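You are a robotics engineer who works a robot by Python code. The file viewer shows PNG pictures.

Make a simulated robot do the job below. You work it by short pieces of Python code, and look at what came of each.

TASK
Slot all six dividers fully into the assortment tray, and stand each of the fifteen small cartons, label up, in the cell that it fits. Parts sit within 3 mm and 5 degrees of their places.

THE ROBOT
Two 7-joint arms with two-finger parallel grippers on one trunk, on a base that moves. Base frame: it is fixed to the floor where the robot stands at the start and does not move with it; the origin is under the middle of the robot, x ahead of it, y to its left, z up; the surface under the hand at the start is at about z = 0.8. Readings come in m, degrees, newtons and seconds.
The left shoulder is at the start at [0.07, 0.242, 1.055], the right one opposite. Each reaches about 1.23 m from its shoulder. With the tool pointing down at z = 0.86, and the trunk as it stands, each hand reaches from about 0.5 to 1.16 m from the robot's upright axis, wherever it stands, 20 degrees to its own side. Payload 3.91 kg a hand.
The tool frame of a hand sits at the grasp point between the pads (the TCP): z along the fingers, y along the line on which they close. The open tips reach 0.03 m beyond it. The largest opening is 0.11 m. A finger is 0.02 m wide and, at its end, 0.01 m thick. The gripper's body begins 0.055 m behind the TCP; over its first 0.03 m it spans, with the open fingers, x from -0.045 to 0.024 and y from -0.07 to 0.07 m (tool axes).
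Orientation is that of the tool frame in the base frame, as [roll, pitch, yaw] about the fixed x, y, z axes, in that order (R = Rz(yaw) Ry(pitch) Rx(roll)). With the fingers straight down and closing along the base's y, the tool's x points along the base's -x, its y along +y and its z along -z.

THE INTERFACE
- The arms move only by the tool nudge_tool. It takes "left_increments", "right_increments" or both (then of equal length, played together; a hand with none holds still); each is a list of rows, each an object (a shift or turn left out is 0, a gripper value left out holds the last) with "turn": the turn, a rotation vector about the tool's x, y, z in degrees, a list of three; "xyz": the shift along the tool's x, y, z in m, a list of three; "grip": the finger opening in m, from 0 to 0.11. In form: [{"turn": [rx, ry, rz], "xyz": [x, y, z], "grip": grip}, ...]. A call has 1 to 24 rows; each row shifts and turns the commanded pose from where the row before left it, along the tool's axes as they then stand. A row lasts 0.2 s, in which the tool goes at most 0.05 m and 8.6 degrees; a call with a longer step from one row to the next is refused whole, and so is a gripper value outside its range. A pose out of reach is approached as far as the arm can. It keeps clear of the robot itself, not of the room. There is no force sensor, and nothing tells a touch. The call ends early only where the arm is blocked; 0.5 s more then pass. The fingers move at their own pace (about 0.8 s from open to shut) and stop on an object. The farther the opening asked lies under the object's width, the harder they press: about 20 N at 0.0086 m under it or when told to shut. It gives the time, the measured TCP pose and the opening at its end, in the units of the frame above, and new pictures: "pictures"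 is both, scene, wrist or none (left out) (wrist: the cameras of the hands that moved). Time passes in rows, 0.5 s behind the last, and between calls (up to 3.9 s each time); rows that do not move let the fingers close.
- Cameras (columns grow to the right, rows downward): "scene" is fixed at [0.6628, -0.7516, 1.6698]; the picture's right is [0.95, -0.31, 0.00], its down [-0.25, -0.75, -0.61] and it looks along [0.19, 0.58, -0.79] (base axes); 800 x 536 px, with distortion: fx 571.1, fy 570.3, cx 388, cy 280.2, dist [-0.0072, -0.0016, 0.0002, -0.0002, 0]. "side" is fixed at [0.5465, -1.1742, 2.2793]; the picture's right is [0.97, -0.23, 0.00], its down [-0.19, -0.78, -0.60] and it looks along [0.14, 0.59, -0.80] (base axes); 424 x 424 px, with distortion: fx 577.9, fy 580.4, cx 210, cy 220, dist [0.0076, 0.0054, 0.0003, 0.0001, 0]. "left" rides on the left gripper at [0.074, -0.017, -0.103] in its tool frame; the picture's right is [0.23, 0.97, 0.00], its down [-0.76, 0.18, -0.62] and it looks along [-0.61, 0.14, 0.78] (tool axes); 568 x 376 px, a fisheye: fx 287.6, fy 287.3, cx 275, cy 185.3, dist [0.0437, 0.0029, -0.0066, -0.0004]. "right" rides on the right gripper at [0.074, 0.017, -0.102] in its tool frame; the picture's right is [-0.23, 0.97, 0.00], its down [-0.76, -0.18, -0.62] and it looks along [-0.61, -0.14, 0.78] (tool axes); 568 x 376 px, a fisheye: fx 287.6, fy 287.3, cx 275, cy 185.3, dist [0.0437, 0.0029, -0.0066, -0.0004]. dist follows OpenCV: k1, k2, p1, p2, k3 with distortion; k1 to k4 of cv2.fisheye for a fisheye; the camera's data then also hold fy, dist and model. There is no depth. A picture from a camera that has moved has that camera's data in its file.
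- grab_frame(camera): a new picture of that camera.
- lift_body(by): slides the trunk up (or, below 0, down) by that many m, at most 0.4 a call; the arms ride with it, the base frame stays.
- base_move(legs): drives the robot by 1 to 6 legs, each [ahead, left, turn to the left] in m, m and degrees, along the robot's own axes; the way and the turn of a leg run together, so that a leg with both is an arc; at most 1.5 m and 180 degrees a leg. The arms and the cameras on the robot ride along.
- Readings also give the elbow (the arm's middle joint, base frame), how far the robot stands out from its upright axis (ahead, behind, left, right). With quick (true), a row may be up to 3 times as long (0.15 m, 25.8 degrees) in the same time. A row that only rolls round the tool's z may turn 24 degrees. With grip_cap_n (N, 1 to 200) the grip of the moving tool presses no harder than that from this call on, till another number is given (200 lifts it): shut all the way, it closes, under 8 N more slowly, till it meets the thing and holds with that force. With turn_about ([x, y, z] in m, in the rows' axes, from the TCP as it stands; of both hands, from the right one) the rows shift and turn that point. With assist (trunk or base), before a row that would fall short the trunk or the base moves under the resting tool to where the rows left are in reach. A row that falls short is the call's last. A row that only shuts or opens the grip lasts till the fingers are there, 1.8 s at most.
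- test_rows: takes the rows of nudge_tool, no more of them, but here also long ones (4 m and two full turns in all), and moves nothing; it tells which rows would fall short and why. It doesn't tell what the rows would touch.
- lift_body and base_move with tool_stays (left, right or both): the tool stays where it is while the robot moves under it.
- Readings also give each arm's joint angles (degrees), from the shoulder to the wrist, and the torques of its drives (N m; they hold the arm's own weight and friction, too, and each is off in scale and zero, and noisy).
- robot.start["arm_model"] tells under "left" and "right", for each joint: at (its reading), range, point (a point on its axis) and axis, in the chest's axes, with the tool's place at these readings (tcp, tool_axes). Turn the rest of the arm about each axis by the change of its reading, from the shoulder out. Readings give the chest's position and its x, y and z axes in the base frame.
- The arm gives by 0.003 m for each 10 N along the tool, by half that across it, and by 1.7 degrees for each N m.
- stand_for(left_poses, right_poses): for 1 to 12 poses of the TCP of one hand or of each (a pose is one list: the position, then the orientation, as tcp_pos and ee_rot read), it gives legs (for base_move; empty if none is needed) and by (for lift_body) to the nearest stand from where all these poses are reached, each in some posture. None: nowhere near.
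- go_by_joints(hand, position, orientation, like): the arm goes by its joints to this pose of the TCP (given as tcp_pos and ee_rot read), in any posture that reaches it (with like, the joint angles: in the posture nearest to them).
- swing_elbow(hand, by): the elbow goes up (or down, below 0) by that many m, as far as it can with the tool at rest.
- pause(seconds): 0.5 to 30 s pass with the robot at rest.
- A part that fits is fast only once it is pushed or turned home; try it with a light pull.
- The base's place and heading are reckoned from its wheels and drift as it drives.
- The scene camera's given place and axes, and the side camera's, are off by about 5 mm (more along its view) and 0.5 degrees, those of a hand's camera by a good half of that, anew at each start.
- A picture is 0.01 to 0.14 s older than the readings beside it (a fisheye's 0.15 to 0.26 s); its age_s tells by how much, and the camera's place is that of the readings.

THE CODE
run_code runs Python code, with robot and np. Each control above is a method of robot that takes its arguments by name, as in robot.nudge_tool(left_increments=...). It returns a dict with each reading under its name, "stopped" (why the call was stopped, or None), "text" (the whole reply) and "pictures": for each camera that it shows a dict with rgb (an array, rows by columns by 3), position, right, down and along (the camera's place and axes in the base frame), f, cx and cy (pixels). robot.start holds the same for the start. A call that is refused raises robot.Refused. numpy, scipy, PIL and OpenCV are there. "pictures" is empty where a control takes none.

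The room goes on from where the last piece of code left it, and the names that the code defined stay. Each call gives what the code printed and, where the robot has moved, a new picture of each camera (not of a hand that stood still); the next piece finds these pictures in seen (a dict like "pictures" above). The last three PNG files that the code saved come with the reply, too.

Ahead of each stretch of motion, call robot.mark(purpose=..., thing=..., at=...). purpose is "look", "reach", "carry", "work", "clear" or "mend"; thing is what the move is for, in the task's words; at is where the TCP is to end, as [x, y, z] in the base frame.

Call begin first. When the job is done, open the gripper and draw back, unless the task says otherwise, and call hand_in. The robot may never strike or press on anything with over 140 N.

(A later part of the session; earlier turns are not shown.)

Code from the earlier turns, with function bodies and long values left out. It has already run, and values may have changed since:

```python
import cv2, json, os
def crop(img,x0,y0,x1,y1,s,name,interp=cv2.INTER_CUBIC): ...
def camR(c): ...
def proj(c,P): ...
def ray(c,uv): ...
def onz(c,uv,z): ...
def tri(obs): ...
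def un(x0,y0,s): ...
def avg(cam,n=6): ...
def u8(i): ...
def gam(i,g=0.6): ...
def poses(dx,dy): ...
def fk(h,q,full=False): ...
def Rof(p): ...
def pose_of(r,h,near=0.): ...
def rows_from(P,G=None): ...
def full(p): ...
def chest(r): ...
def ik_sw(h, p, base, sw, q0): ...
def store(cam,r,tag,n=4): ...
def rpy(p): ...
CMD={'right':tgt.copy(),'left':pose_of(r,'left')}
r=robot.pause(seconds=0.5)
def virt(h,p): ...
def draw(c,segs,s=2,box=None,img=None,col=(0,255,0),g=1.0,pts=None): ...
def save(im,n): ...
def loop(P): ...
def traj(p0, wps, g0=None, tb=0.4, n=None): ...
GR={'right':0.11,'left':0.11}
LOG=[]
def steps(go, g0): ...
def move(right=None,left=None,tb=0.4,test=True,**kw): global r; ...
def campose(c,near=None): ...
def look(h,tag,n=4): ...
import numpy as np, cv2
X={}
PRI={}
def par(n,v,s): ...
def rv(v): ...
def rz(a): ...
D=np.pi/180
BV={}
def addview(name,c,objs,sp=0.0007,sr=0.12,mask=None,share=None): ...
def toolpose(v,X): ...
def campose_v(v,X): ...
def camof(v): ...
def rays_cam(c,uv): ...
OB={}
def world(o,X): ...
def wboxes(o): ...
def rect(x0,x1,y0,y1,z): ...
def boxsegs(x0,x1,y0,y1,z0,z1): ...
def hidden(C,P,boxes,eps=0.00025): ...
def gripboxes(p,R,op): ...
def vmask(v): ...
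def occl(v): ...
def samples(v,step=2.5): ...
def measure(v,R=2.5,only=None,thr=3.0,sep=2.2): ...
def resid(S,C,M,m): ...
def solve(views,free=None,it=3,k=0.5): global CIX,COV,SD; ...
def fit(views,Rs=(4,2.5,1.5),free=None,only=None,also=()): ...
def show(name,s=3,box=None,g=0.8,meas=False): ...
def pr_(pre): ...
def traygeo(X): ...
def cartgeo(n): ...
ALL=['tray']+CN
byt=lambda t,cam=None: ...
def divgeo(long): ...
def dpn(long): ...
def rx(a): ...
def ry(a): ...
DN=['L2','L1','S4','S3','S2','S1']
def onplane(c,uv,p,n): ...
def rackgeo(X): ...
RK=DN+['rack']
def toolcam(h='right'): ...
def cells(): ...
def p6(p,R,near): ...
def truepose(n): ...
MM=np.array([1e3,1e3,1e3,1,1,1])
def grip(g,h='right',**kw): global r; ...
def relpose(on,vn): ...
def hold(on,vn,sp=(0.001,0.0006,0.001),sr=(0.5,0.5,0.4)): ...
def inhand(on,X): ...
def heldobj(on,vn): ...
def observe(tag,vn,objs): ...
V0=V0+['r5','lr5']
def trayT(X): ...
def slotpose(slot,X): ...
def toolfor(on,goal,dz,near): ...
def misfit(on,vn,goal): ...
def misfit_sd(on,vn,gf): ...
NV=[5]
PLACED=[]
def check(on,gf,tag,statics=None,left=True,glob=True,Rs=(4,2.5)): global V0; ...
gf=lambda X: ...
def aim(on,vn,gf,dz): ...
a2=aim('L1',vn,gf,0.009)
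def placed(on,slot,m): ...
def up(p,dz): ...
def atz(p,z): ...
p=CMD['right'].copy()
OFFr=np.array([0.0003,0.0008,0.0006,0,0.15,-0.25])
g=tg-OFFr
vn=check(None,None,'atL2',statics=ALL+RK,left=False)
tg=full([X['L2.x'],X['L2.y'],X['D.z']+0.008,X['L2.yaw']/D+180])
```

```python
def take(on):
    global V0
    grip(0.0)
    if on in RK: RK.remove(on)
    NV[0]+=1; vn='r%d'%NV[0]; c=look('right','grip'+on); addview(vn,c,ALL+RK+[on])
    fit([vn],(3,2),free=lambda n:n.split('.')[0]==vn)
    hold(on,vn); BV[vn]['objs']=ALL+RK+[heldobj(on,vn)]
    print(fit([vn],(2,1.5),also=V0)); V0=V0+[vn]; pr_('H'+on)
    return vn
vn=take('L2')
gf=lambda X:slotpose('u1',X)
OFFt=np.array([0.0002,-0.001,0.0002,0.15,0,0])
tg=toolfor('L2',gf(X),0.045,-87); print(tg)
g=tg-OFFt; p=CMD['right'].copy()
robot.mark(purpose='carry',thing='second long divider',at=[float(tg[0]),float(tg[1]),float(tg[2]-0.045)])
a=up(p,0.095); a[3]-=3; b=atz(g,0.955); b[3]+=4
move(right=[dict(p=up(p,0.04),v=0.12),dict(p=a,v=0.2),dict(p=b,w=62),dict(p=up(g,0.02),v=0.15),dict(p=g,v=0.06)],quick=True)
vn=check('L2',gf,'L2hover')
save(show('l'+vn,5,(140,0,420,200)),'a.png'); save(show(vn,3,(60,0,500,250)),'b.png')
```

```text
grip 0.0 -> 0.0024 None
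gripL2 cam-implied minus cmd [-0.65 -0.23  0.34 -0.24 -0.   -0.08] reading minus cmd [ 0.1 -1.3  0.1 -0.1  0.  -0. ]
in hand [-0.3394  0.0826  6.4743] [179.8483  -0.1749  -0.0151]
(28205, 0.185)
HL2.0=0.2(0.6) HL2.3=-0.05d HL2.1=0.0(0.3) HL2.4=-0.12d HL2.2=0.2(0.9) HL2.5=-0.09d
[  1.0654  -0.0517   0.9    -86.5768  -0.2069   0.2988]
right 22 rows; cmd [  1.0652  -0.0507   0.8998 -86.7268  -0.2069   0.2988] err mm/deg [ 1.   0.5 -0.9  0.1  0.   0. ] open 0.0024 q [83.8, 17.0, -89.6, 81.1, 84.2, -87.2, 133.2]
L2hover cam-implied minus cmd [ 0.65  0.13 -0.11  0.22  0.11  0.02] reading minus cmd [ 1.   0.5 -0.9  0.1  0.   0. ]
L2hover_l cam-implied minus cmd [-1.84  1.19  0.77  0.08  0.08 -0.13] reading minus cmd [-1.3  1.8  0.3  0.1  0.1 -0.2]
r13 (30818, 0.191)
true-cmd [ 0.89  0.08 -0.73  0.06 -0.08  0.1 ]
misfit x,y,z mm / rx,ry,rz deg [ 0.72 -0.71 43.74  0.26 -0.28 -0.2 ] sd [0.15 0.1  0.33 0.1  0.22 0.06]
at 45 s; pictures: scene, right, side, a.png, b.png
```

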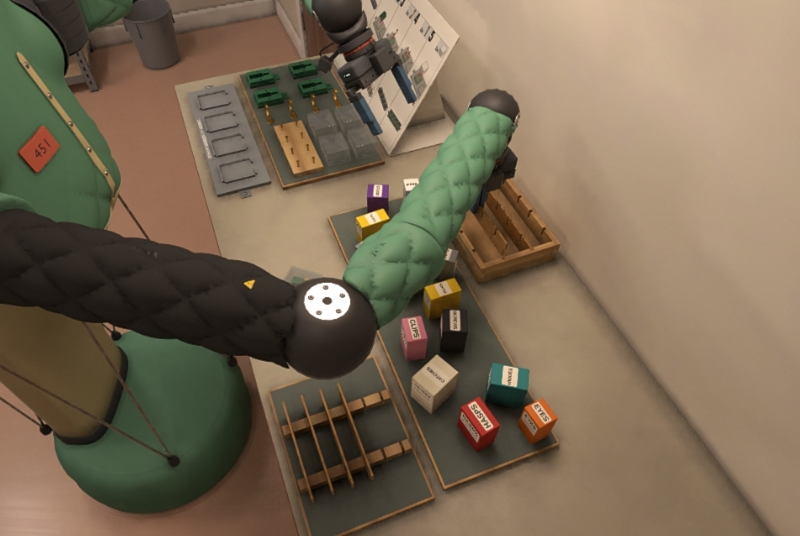

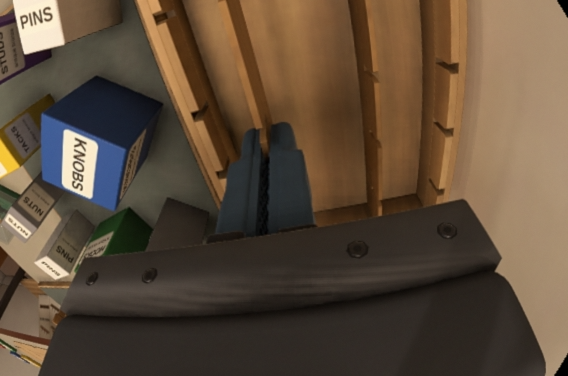

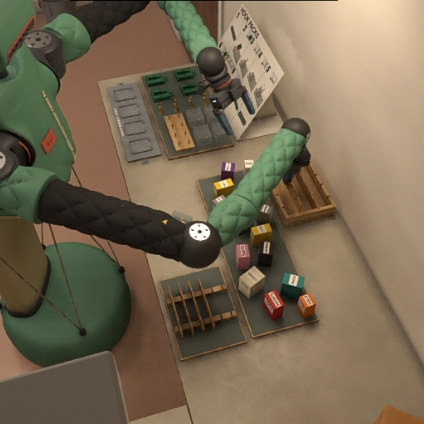

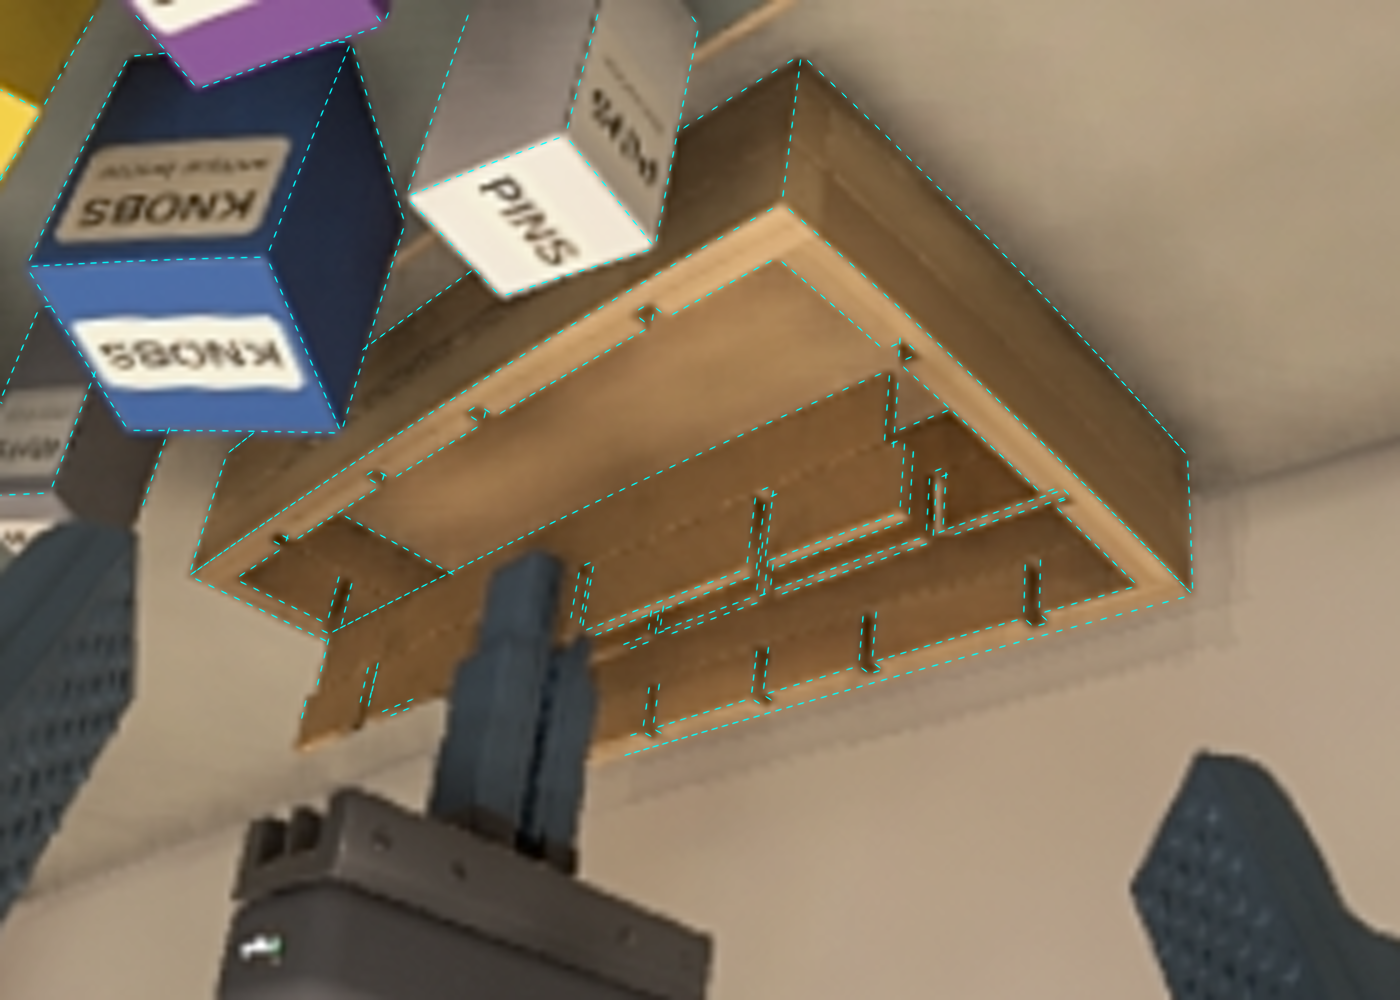

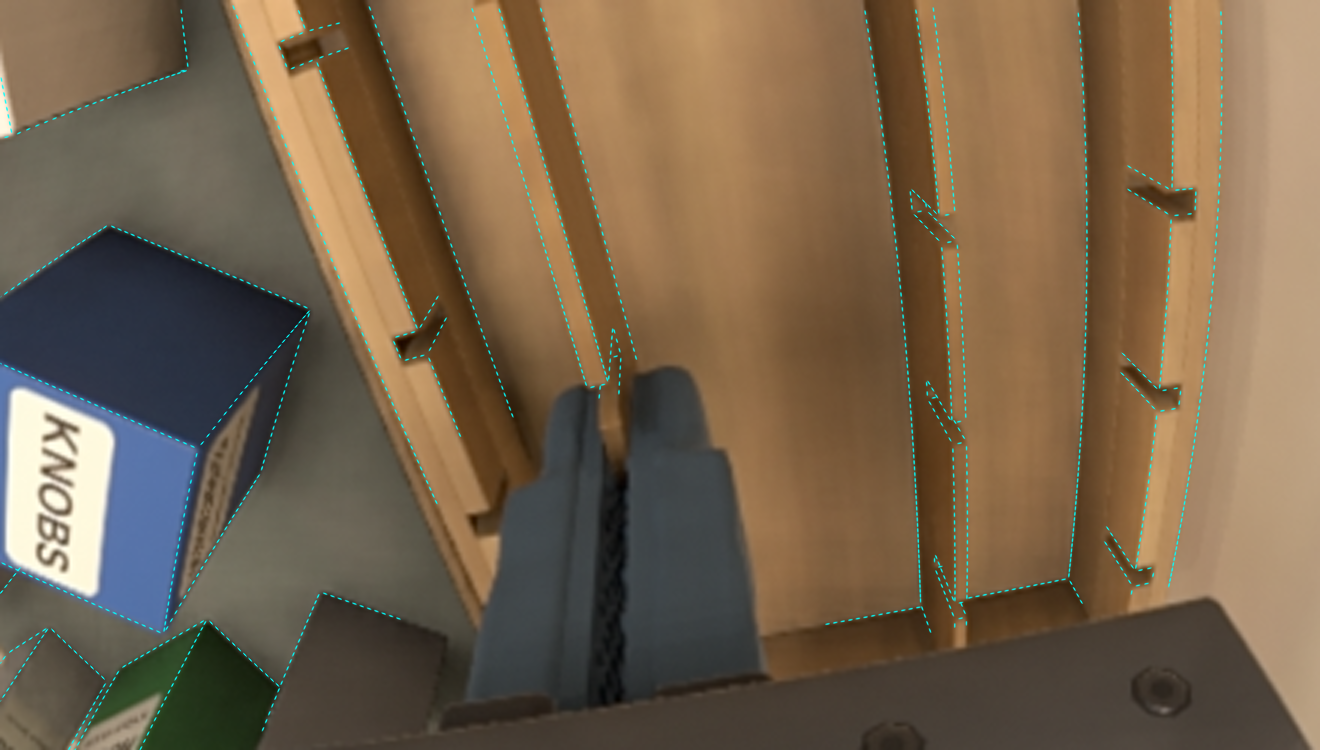

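```python
def aim(on,vn,gf,dz,k=1.0):
    a=toolfor(on,gf(X),dz,CMD['right'][3])-(truepose(vn)-BV[vn]['c']['cmd'])
    z=a[2]; a=CMD['right']+(a-CMD['right'])*k; a[2]=z; return a
move(right=[dict(p=aim('L2',vn,gf,0.042,0.9),t=0.2),dict(p=aim('L2',vn,gf,0.0225,0.9),v=0.05)])
vn=check('L2',gf,'L2tabs'); print(r['right_joint torques'])
crop(gam(BV['l'+vn]['c']['rgb'],0.8),170,50,370,170,7,'b.png')
```

```text
right 5 rows; cmd [  1.0645  -0.0513   0.8786 -86.5457   0.0297   0.0464] err mm/deg [0.9 1.1 0.5 0.1 0.2 0.1] open 0.0024 q [82.5, 17.0, -90.0, 81.1, 82.8, -86.1, 133.2]
L2tabs cam-implied minus cmd [ 0.92 -0.21  0.43  0.06  0.26  0.03] reading minus cmd [0.9 1.1 0.5 0.1 0.2 0.1]
L2tabs_l cam-implied minus cmd [-1.93  1.31  0.76  0.09  0.07 -0.13] reading minus cmd [-1.3  1.9  0.3  0.1  0.1 -0.2]
r14 (33343, 0.195)
true-cmd [ 0.5  -0.17  2.51 -0.11  0.09  0.09]
misfit x,y,z mm / rx,ry,rz deg [-0.47  0.56 25.82 -0.08 -0.02 -0.23] sd [0.12 0.09 0.24 0.08 0.17 0.05]
[53.43, 0.64, 19.85, 0.08, -0.3, 0.3, 0.03]
at 47 s; pictures: scene, right, side, b.png
```

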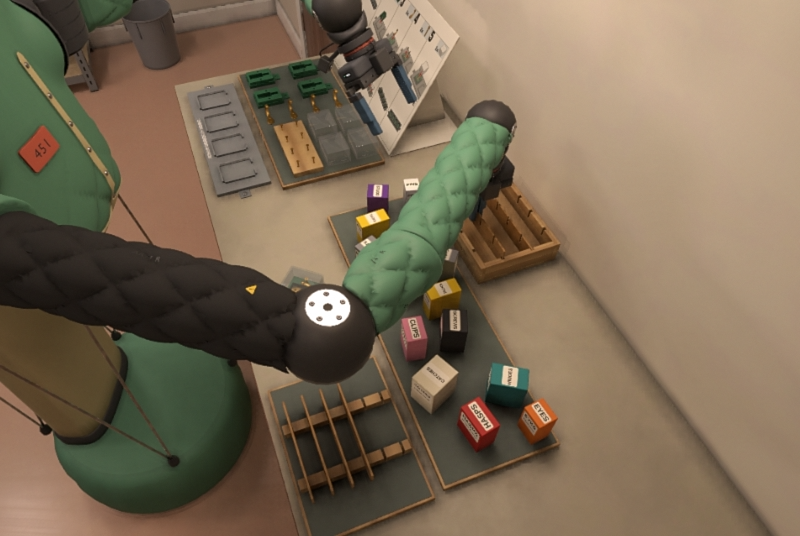

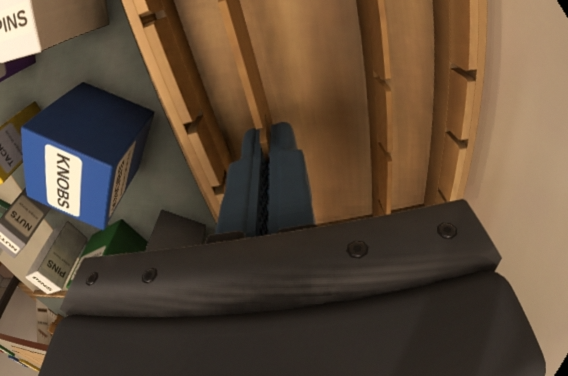

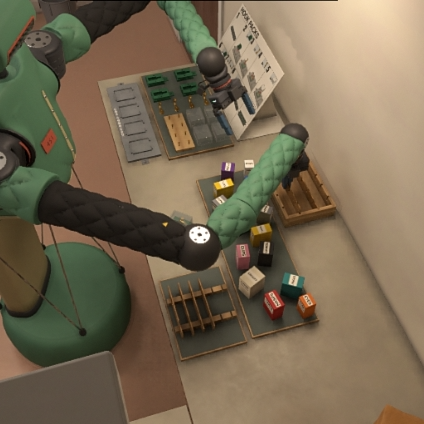

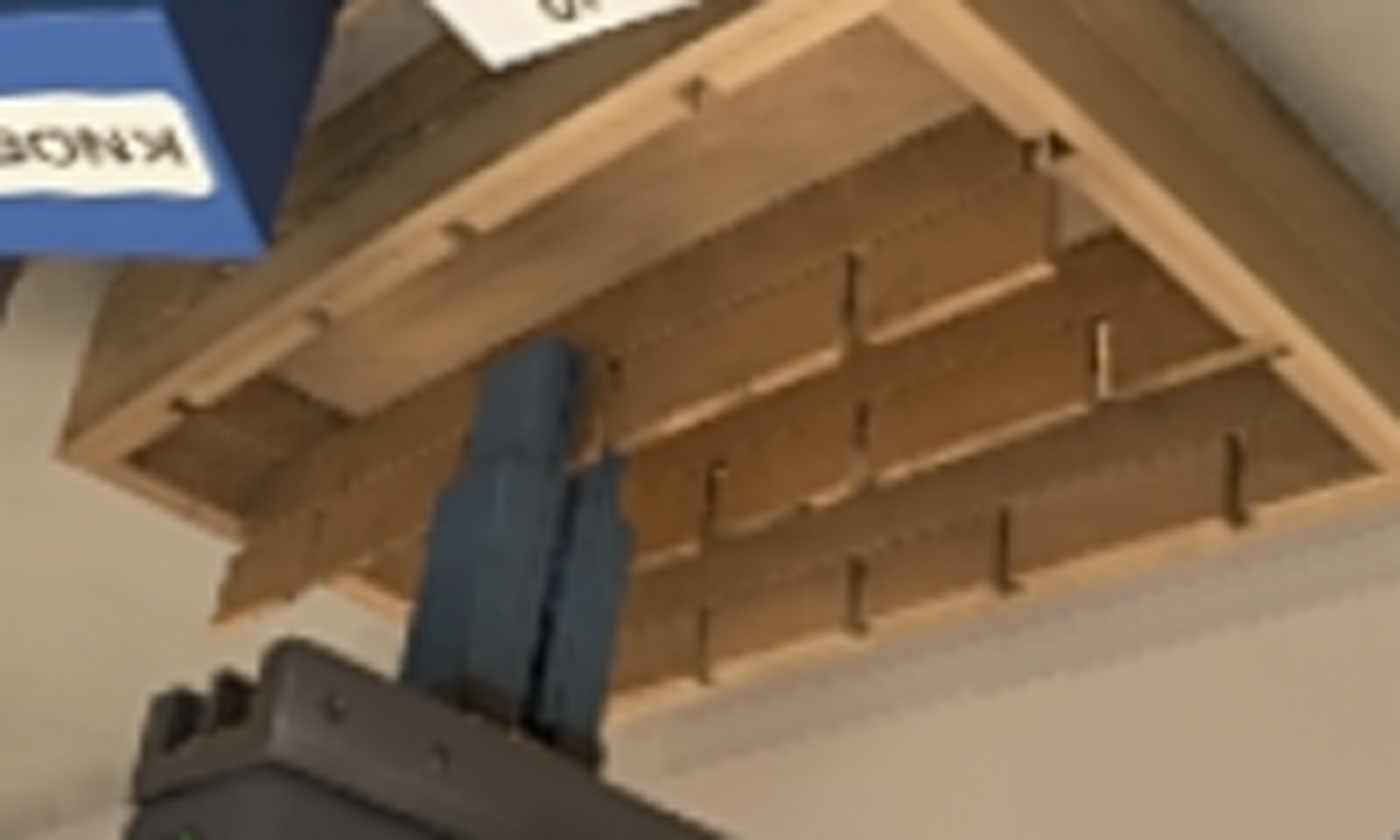

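```python
def resv(n): 
    v=BV[n]; return {o:(len(m['r']),round(float(np.median(np.abs(m['r']))*1.48),2)) for o,m in v['meas'].items() if len(m['r'])>25}
for n in['r13','r14','lr13','lr14']: print(n,resv(n))
pr_('HL2');pr_('L1p');pr_('r14');pr_('r13');pr_('m_right');pr_('T.')
c=robot.grab_frame(camera='right')['pictures']['right']; print(np.abs(c['rgb']-BV['r14']['c']['rgb']).mean(),c['position'],BV['r14']['c']['position'],c['age_s'],BV['r14']['c']['age_s'])
save(show('l'+vn,6,(170,40,390,190)),'a.png'); save(show(vn,3,(60,0,500,250),meas=True),'b.png')
```

```text
r13 {'tray': (501, 0.24), 'STUDS': (37, 0.07), 'PINSa': (77, 0.49), 'TACKSa': (34, 0.32), 'KNOBS': (213, 0.25), 'NUTSa': (71, 0.42), 'PINSb': (76, 0.33), 'HOOKS': (46, 0.16), 'NUTSb': (30, 0.52), 'L1p': (235, 0.23), 'L2@r13': (129, 0.1)}
r14 {'tray': (466, 0.27), 'PINSa': (68, 0.86), 'KNOBS': (230, 0.3), 'NUTSa': (54, 0.39), 'PINSb': (85, 0.31), 'HOOKS': (37, 0.22), 'NUTSb': (27, 0.48), 'L1p': (251, 0.22), 'L2@r14': (130, 0.1)}
lr13 {'tray': (431, 0.17), 'PINSa': (87, 0.31), 'TACKSa': (58, 0.21), 'KNOBS': (124, 0.21), 'NUTSa': (64, 0.23), 'PINSb': (45, 0.19), 'HOOKS': (89, 0.21), 'NUTSb': (40, 0.31), 'CATCHES': (58, 0.16), 'HASPS': (27, 0.22), 'L2@r13': (54, 0.11)}
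lr14 {'tray': (415, 0.16), 'PINSa': (87, 0.3), 'TACKSa': (58, 0.22), 'KNOBS': (120, 0.21), 'NUTSa': (65, 0.2), 'PINSb': (45, 0.2), 'HOOKS': (90, 0.2), 'NUTSb': (39, 0.31), 'CATCHES': (58, 0.19), 'HASPS': (28, 0.19), 'L2@r14': (47, 0.17)}
HL2.0=-0.1(0.3) HL2.3=0.19d HL2.1=-0.1(0.2) HL2.4=0.06d HL2.2=0.2(0.6) HL2.5=0.05d
L1p.0=0.7(0.1) L1p.1=-0.2(0.1) L1p.2=-0.2(0.2) L1p.3=0.05d L1p.4=-0.10d L1p.5=-0.02d
r14.0=-0.4(0.4) r14.1=-0.6(0.4) r14.2=2.0(0.2) r14.3=0.05d r14.4=0.17d r14.5=-0.17d
r13.0=0.2(0.4) r13.1=0.1(0.4) r13.2=-0.4(0.2) r13.3=0.06d r13.4=0.15d r13.5=-0.13d
m_right0=-0.1(0.3) m_right3=0.14d m_right1=2.1(0.2) m_right4=-0.12d m_right2=0.7(0.6) m_right5=-0.10d
T.x=1102.0(0.3) T.y=-49.2(0.3) T.z=848.6(0.6) T.yaw=3.54d T.a=74.4(0.1) T.b=112.4(0.1) T.t=11.1(0.0) T.hf=39.9(0.1) T.ho=47.1(0.1) T.u1=-36.5(0.1) T.u2=27.3(0.1) T.v1=-78.4(0.1) T.v2=-26.6(0.1) T.v3=18.4(0.0) T.v4=78.3(0.1) T.sw=5.2(0.0) T.sd=5.6(0.0) T.sv=20.0(4.0)
3.359681 [1.0774 0.0229 0.9815] [1.0774 0.0229 0.9815] 0.241 0.241
at 47 s; pictures: a.png, b.png
```

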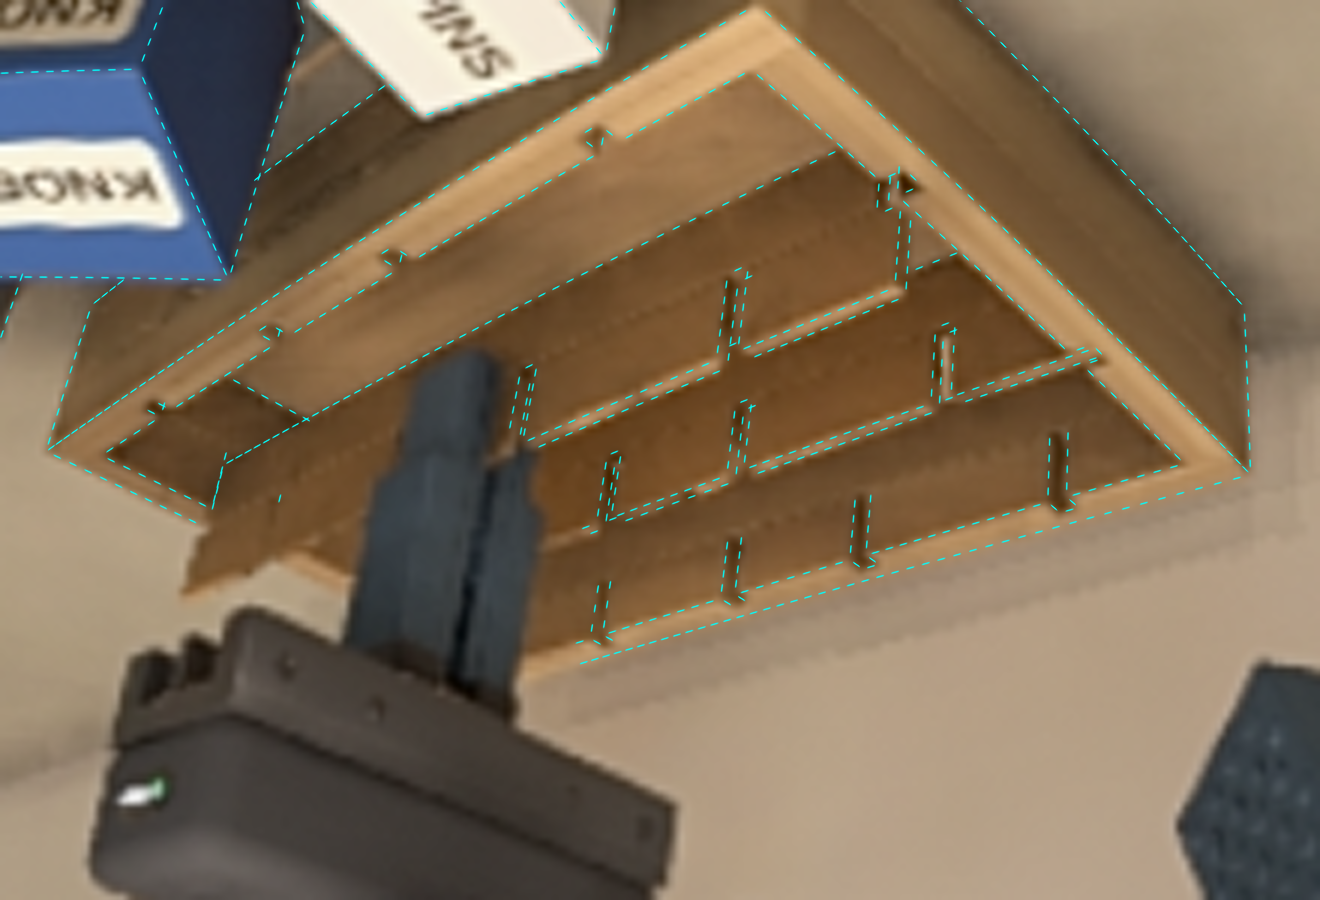

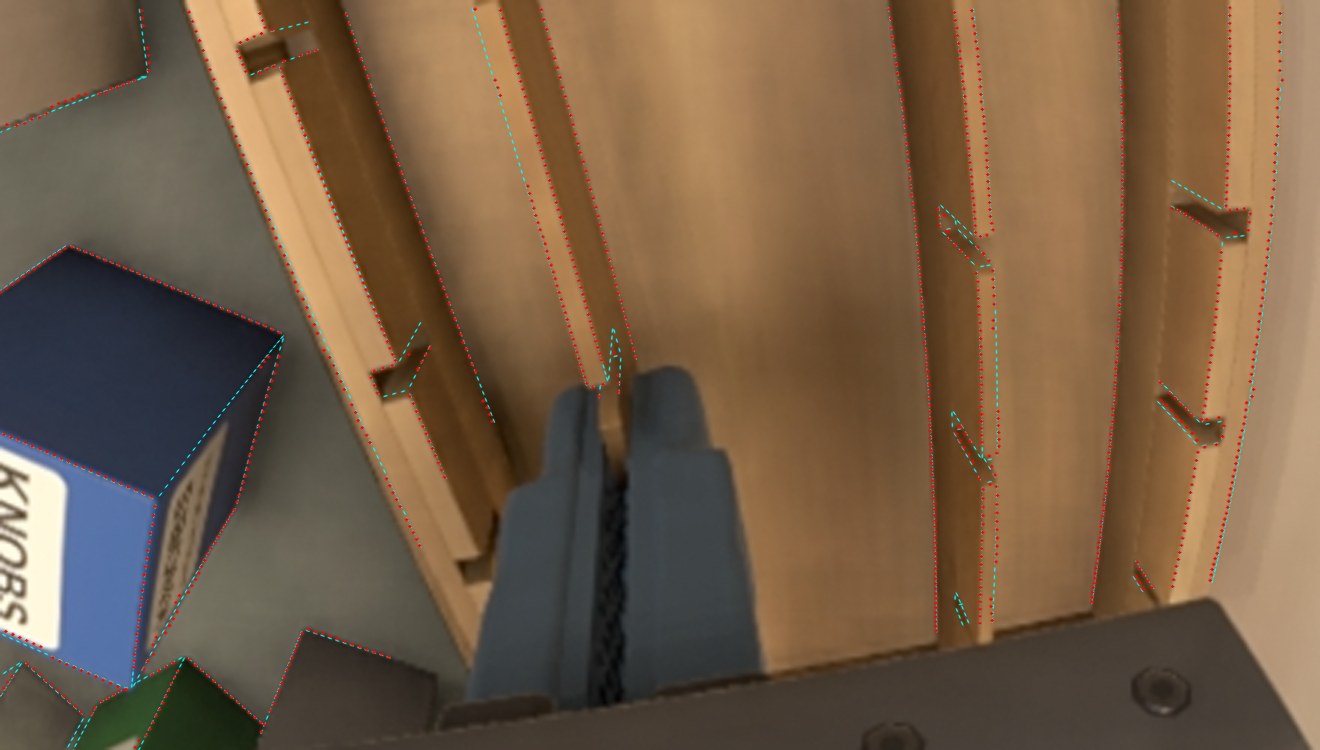

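```python
c=avg('right',6); old=BV['r14']['c']['rgb']
d=np.abs(c['rgb']-old).mean(2); print(d.mean(),(c['rgb'].mean(),old.mean()))
a=crop(gam(c['rgb'],0.7),440,50,490,95,12,'x.png',cv2.INTER_LANCZOS4); b=crop(gam(c['rgb'],0.7),130,0,180,45,12,'x.png',cv2.INTER_LANCZOS4)
e=crop(gam(c['rgb'],0.7),355,55,405,100,12,'x.png',cv2.INTER_LANCZOS4); f_=crop(gam(BV['r4']['c']['rgb'],0.6),130,0,180,45,12,'x.png',cv2.INTER_LANCZOS4)
save(np.vstack([np.hstack([a,b]),np.hstack([e,f_])]),'a.png'); save(u8(d*8),'b.png'); os.remove('x.png')
```

```text
2.9360633 (np.float32(75.39408), np.float32(78.32941))
at 47 s; pictures: a.png, b.png
```

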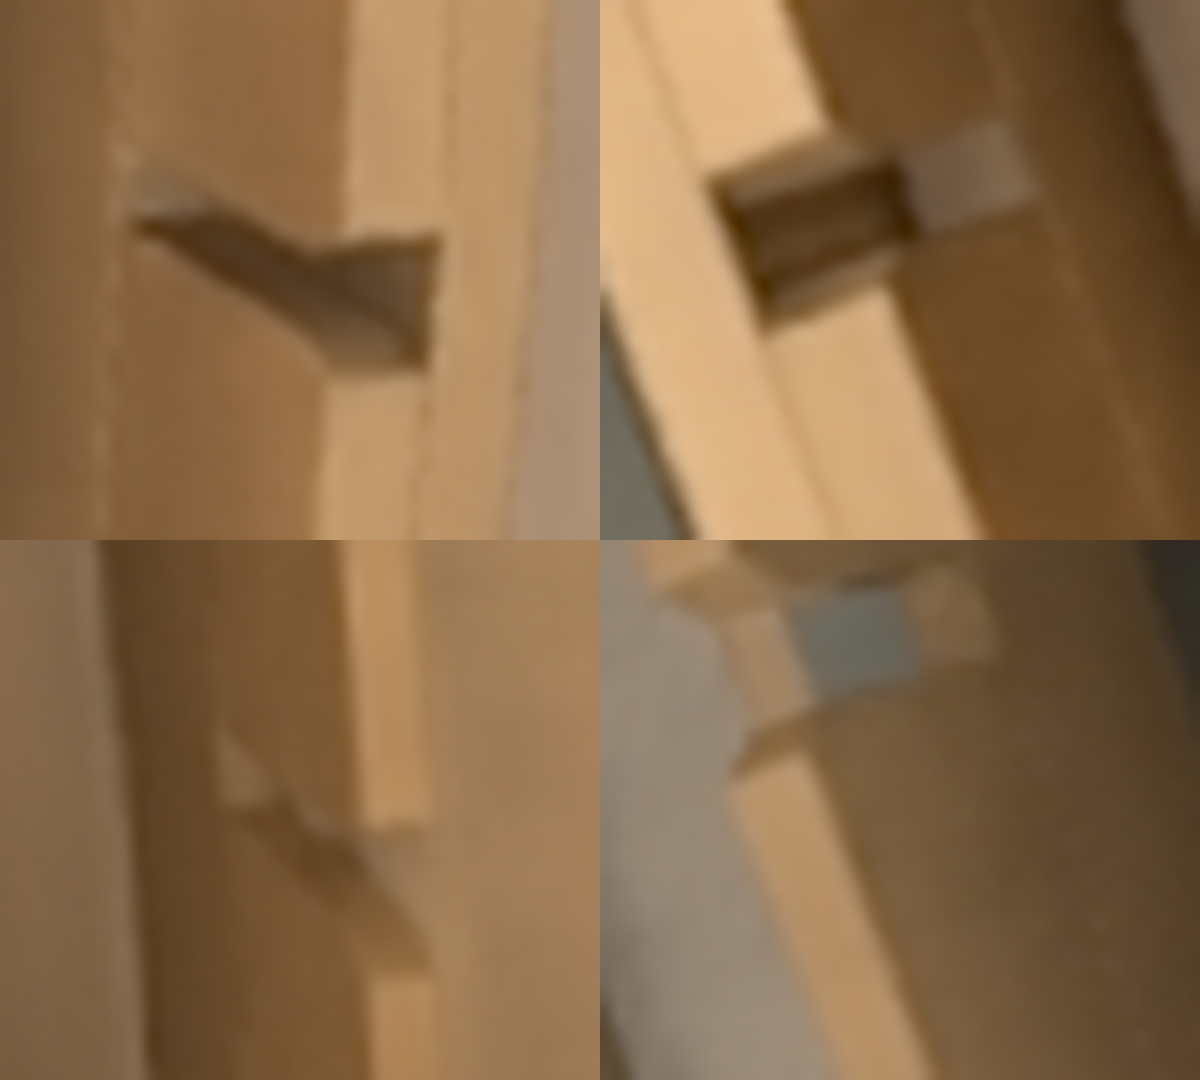

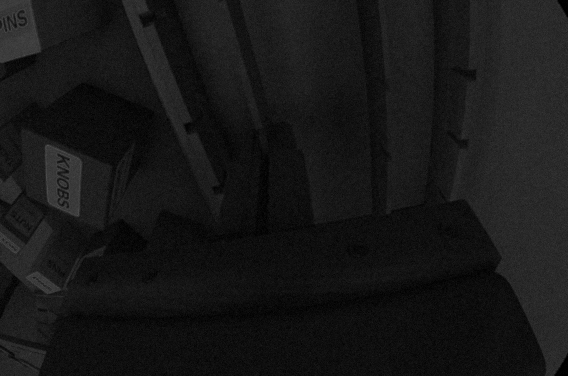

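```python
par('T.sm',0.006,.001); par('T.cd',0.003,.001); par('T.sw',0.004,.001); par('D.nw',0.004,.001); par('D.nm',0.006,.001)
def traygeo(X):
    a,b,t,hf,ho,sw,sd,sv,sm,cd=[X['T.'+n] for n in('a','b','t','hf','ho','sw','sd','sv','sm','cd')]
    us=[X['T.u1'],X['T.u2']];vs=[X['T.v%d'%i] for i in(1,2,3,4)]
    S=boxsegs(-a-t,a+t,-b-t,b+t,-ho,0)+rect(-a,a,-b,b,-hf)+[((x,y,-hf),(x,y,0)) for x in(-a,a) for y in(-b,b)]
    B=[((-a-t,-b-t,-ho),(a+t,b+t,-hf))]
    for ax,(l,w,cs_) in enumerate([(a,b,us),(b,a,vs)]):
        f=(lambda p:p) if ax==0 else (lambda p:(p[1],p[0],p[2]))
        for s in(-1,1):
            ed=[-l]+[q for c in cs_ for q in(c-sm/2,c+sm/2)]+[l]; e2=[-l]+[q for c in cs_ for q in(c-sw/2,c+sw/2)]+[l]
            y0,y1=sorted([s*w,s*(w+t)]); B.append((f((-l-t,y0,-ho)),f((l+t,y1,-sv))))
            y0,y1=sorted([s*(w+sd),s*(w+t)]); B.append((f((-l-t,y0,-ho)),f((l+t,y1,0))))
            y0,y1=sorted([s*w,s*(w+t)])
            for i in range(0,len(ed),2):
                S.append((f((ed[i],s*w,0)),f((ed[i+1],s*w,0)))); B.append((f((ed[i]-(t if i==0 else 0),y0,-ho)),f((ed[i+1]+(t if i==len(ed)-2 else 0),y1,0))))
                B.append((f((e2[i],y0,-ho)),f((e2[i+1],y1,-cd))))
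            for c in cs_:
                for k in(-1,1): S+=[(f((c+k*sm/2,s*w,0)),f((c+k*sm/2,s*(w+sd),0))),(f((c+k*sw/2,s*w,-cd)),f((c+k*sw/2,s*w,-sv)))]
                S.append((f((c-sm/2,s*(w+sd),0)),f((c+sm/2,s*(w+sd),0))))
    return S,B
OB['tray']['geo']=traygeo; OB['tray']['pn']+=['T.sm','T.cd']; PRI['T.cd']=(0.003,0)
def divgeo(long):
    def geo(X):
        t=X['D.th']/2;H=X['D.H'];tab=X['D.tab'];nw=X['D.nw']/2;nm=X['D.nm']/2;nd=X['D.nd'];cd=0.003
        L,Lb=(X['D.Ll'],X['D.Lb']) if long else (X['D.Sl'],X['D.Sb'])
        if long:
            ns=[X['T.v%d'%i] for i in(1,2,3,4)]
            o=[(-L,0)]+[q for c in ns for q in[(c-nm,0),(c-nw,-cd),(c-nw,-nd),(c+nw,-nd),(c+nw,-cd),(c+nm,0)]]+[(L,0),(L,-tab),(Lb,-tab),(Lb,-H),(-Lb,-H),(-Lb,-tab),(-L,-tab)]
            ed=[-L]+[q for c in ns for q in(c-nm,c+nm)]+[L]; e2=[-Lb]+[q for c in ns for q in(c-nw,c+nw)]+[Lb]
            B=[((-Lb,-t,-H),(Lb,t,-nd))]+[((ed[i],-t,-tab),(ed[i+1],t,0)) for i in range(0,10,2)]+[((e2[i],-t,-H),(e2[i+1],t,-cd)) for i in range(0,10,2)]
        else:
            ns=[X['T.u2'],X['T.u1']]
            o=[(-L,0),(L,0),(L,-tab),(Lb,-tab),(Lb,-H)]+[q for c in ns for q in[(c+nw,-H),(c+nw,-H+nd),(c-nw,-H+nd),(c-nw,-H)]]+[(-Lb,-H),(-Lb,-tab),(-L,-tab)]
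            ed=[-Lb]+[q for c in ns[::-1] for q in(c-nw,c+nw)]+[Lb]
            B=[((-L,-t,-tab),(L,t,0))]+[((ed[i],-t,-H),(ed[i+1],t,0)) for i in range(0,6,2)]
        S=[]
        for y in(-t,t): S+=loop([(a,y,b) for a,b in o])
        S+=[((a,-t,b),(a,t,b)) for i,(a,b) in enumerate(o) if b!=-cd]
        return S,B
    return geo
for n,o in OB.items():
    if n[:2] in DN: o['geo']=divgeo(n[0]=='L'); o['pn']=o['pn']+['D.nm']
import time; t0=time.time()
print(fit(V0,(2,1.5)),time.time()-t0)
for p in['m_right','T.','D.','L1p','HL2']: pr_(p)
print(misfit('L2','r14',gf(X)),(truepose('r14')-CMD['right'])*MM)
r=robot.pause(seconds=0.5)
vn=check('L2',gf,'L2tabs2')
save(show(vn,3,(60,0,500,250),meas=True),'b.png')
```

```text
(33203, 0.189) 17.87671685218811
m_right0=-0.0(0.3) m_right3=0.15d m_right1=2.1(0.2) m_right4=-0.11d m_right2=0.6(0.6) m_right5=-0.09d
T.x=1102.1(0.3) T.y=-49.3(0.3) T.z=848.6(0.6) T.yaw=3.54d T.a=74.4(0.1) T.b=112.3(0.1) T.t=11.1(0.0) T.hf=39.9(0.1) T.ho=47.1(0.1) T.u1=-36.0(0.1) T.u2=28.0(0.1) T.v1=-77.8(0.1) T.v2=-26.0(0.0) T.v3=17.9(0.0) T.v4=77.8(0.1) T.sw=3.9(0.0) T.sd=5.6(0.0) T.sv=20.0(4.0) T.sm=6.7(0.0) T.cd=3.0
D.th=3.0(0.0) D.H=39.7(0.1) D.tab=18.8(0.2) D.Ll=117.3(0.2) D.Lb=111.8(0.2) D.Sl=79.2(0.1) D.Sb=73.6(0.1) D.nw=4.0(0.1) D.nd=20.5(0.1) D.z=852.8(0.6) D.nm=6.8(0.1)
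L1p.0=0.7(0.1) L1p.1=0.6(0.1) L1p.2=-0.0(0.2) L1p.3=0.05d L1p.4=0.04d L1p.5=-0.05d
HL2.0=-0.3(0.3) HL2.3=0.18d HL2.1=-0.1(0.2) HL2.4=0.07d HL2.2=0.2(0.6) HL2.5=0.06d
[-0.5726  1.1076 25.7624 -0.096  -0.0323 -0.2077] [ 0.5136 -0.1686  2.4618 -0.0786  0.0986  0.092 ]
L2tabs2 cam-implied minus cmd [ 0.8  -0.26  0.39  0.06  0.25  0.06] reading minus cmd [0.9 1.  0.5 0.1 0.2 0.1]
L2tabs2_l cam-implied minus cmd [-1.93  1.3   0.76  0.08  0.07 -0.13] reading minus cmd [-1.3  1.9  0.3  0.1  0.1 -0.2]
r15 (35723, 0.19)
true-cmd [ 0.52 -0.09 -0.09  0.    0.16  0.15]
misfit x,y,z mm / rx,ry,rz deg [-0.6   1.2  23.29 -0.14 -0.   -0.14] sd [0.11 0.09 0.21 0.07 0.15 0.05]
at 47 s; pictures: scene, side, b.png
```

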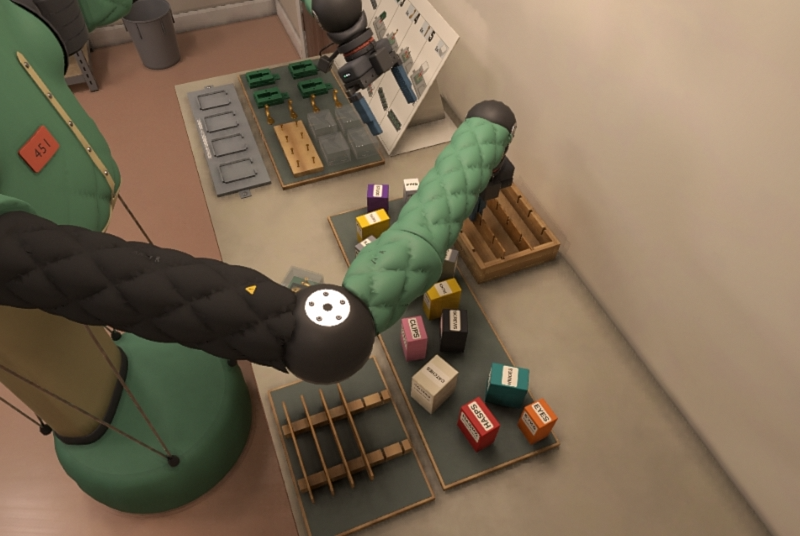

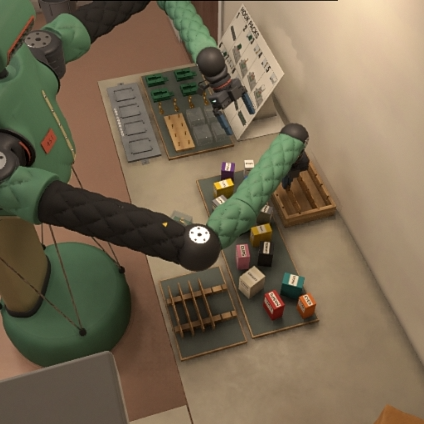

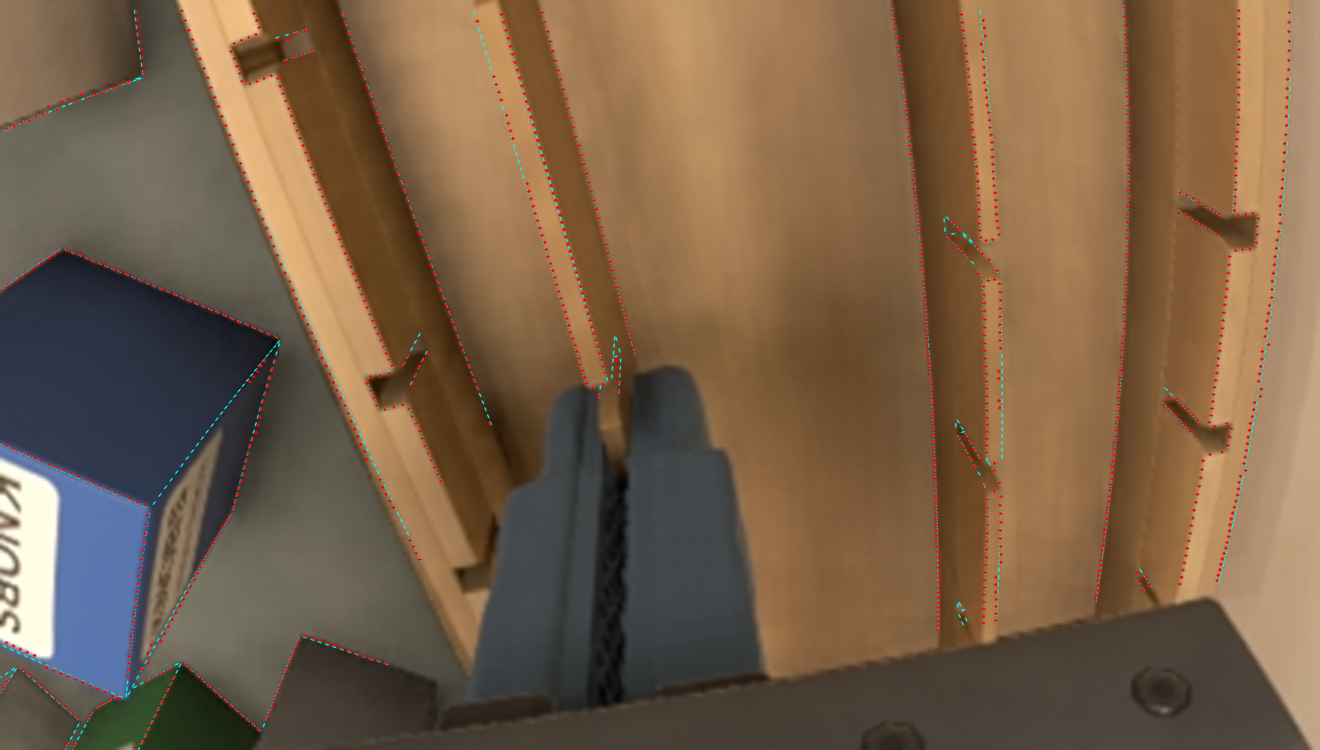

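```python
for k in range(3,15):
    if f'r{k}.2' in PRI: PRI[f'r{k}.2']=(0.0005,0.0015)
def move(right=None,left=None,tb=0.4,test=True,still=2,**kw):
    global r
    W={h:w for h,w in(('right',right),('left',left)) if w}
    N=max(len(traj(CMD[h],w,GR[h],tb)[0])-1 for h,w in W.items())
    TR={h:traj(CMD[h],w,GR[h],tb,N) for h,w in W.items()}
    rows={h:rows_from(P,steps(g,GR[h])) for h,(P,g) in TR.items()}
    if test:
        idx=np.unique(np.round(np.linspace(0,N,min(N,24)+1)).astype(int))
        t=robot.test_rows(**{h+'_increments':rows_from(TR[h][0][idx]) for h in W})['text']
        if 'every row is in reach' not in t: raise RuntimeError(t)
    for i in range(0,N,24):
        k=min(still,24-(N-i)) if i+24>=N else 0
        r=robot.nudge_tool(**{h+'_increments':rows[h][i:i+24]+[{'xyz':[0,0,0]}]*k for h in W},**kw)
        for h in W: CMD[h]=TR[h][0][min(i+24,N)].copy(); GR[h]=TR[h][1][min(i+24,N)]
        if r['stopped']: print('STOPPED',r['stopped']); break
    if still and k<still and not r['stopped']: r=robot.pause(seconds=0.5)
    for h in W:
        m=pose_of(r,h,CMD[h][3]); LOG.append((h,CMD[h].copy(),m,r))
        print(h,N,'rows; cmd',CMD[h],'err',np.round((m-CMD[h])*MM,1),'open',r[h+'_opening'],'q',r[h+'_joint angles'],'tq',r[h+'_joint torques'][:4])
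    return r
move(right=[dict(p=aim('L2',vn,gf,0.0222,0.9),t=0.3),dict(p=aim('L2',vn,gf,0.014,0.9),v=0.025)])
vn=check('L2',gf,'L2in')
crop(gam(BV['l'+vn]['c']['rgb'],0.8),170,50,370,170,7,'b.png')
```

```text
right 6 rows; cmd [  1.0656  -0.0507   0.8693 -86.4191  -0.094    0.0427] err [ 0.7  0.6  1.3 -0.1 -0.   0.1] open 0.0024 q [82.0, 16.7, -90.2, 80.6, 82.5, -86.0, 133.0] tq [52.0, -1.56, 19.41, 1.51]
L2in cam-implied minus cmd [-1.01 -0.53  1.33 -0.07 -0.11  0.05] reading minus cmd [ 0.7  0.6  1.3 -0.1 -0.   0.1]
L2in_l cam-implied minus cmd [-1.65  1.1   0.53  0.08  0.07 -0.12] reading minus cmd [-1.1  1.7  0.1  0.1  0.1 -0.2]
r16 (38245, 0.191)
true-cmd [-0.04  0.15  0.9  -0.12  0.28  0.06]
misfit x,y,z mm / rx,ry,rz deg [ 0.27  0.63 14.69 -0.16  0.16 -0.13] sd [0.1  0.08 0.19 0.07 0.13 0.04]
at 49 s; pictures: scene, right, side, b.png
```

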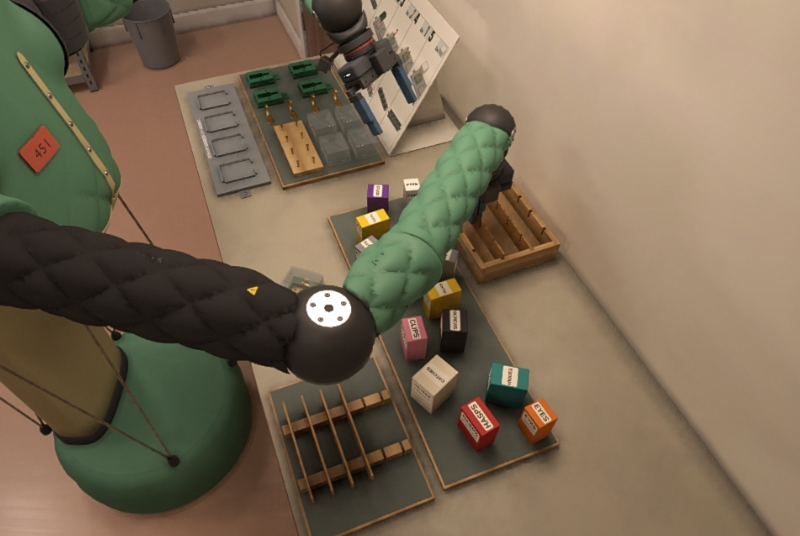

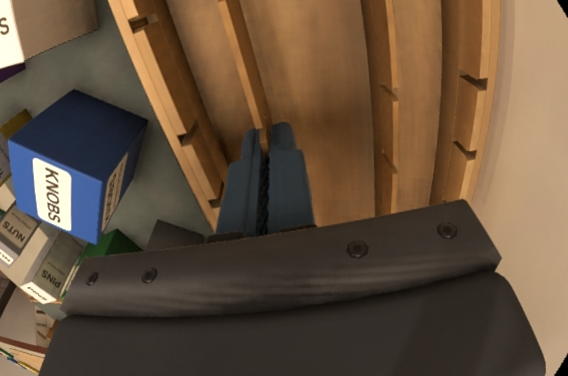

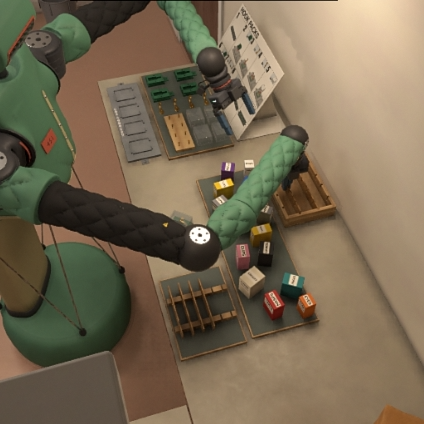

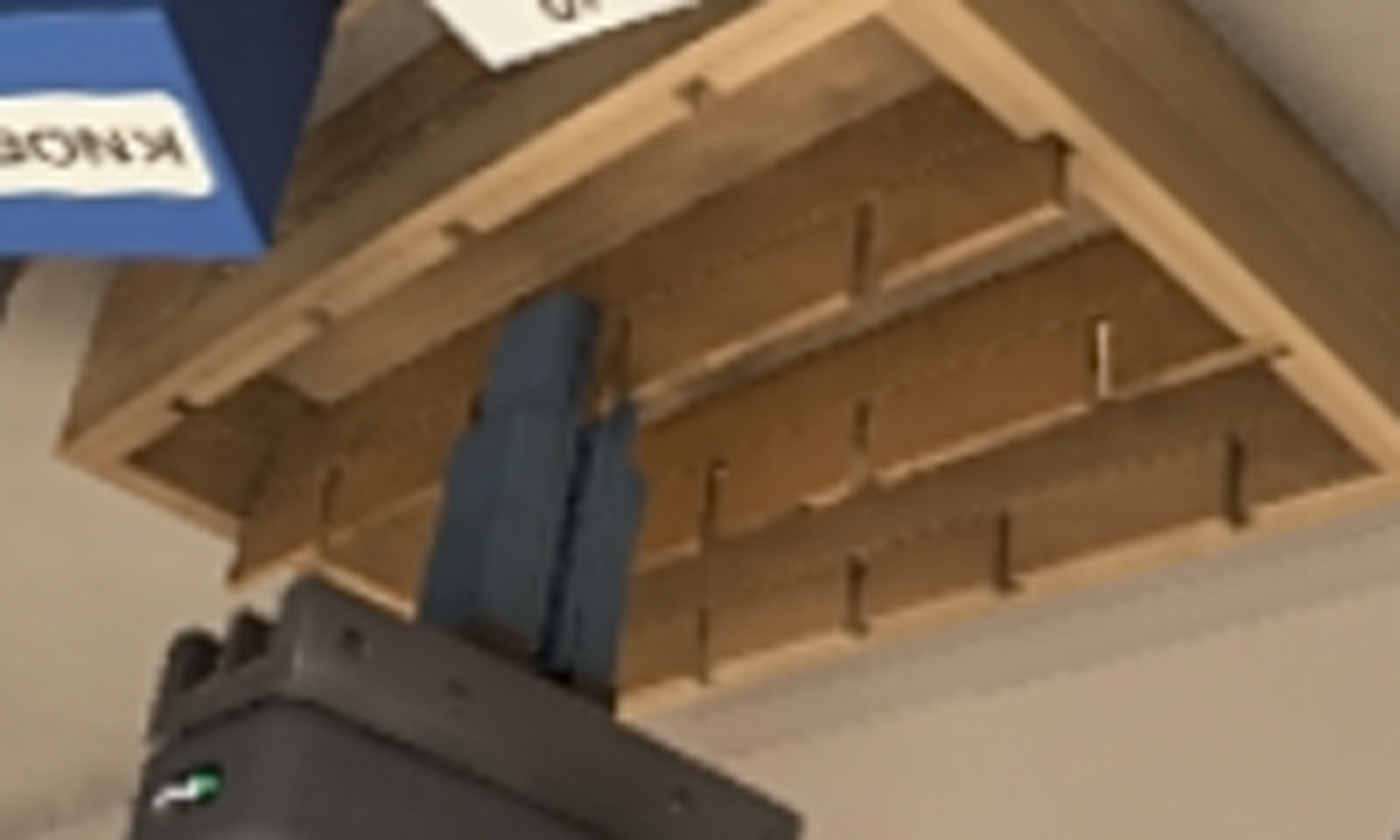

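```python
def home(on,vn,gf,thing,extra=0.002):
    a=aim(on,vn,gf,-extra,0.5); a[4:]=CMD['right'][4:]
    robot.mark(purpose='work',thing=thing,at=[float(a[0]),float(a[1]),float(a[2]+extra)])
    move(right=[dict(p=a,v=0.03)])
    return check(on,gf,on+'home')
vn=home('L2',vn,gf,'second long divider')
crop(gam(BV['l'+vn]['c']['rgb'],0.8),170,50,370,170,7,'b.png')
```

```text
right 5 rows; cmd [  1.0659  -0.0508   0.8526 -86.356   -0.094    0.0427] err [-0.2 -0.5  4.  -0.1 -0.1  0.2] open 0.0024 q [81.0, 16.5, -90.3, 79.9, 81.9, -85.3, 132.6] tq [50.16, -0.97, 16.42, -0.04]
L2home cam-implied minus cmd [-0.45  0.19  2.89 -0.16 -0.03  0.21] reading minus cmd [-0.2 -0.5  4.  -0.1 -0.1  0.2]
L2home_l cam-implied minus cmd [-2.03  1.29  0.78  0.08  0.08 -0.14] reading minus cmd [-1.5  1.9  0.3  0.1  0.1 -0.2]
r17 (40637, 0.193)
true-cmd [-0.04  0.04  2.56 -0.16 -0.11  0.23]
misfit x,y,z mm / rx,ry,rz deg [ 0.07  0.3  -0.49  0.22 -0.01 -0.1 ] sd [0.09 0.08 0.17 0.06 0.12 0.04]
at 50 s; pictures: scene, right, side, b.png
```

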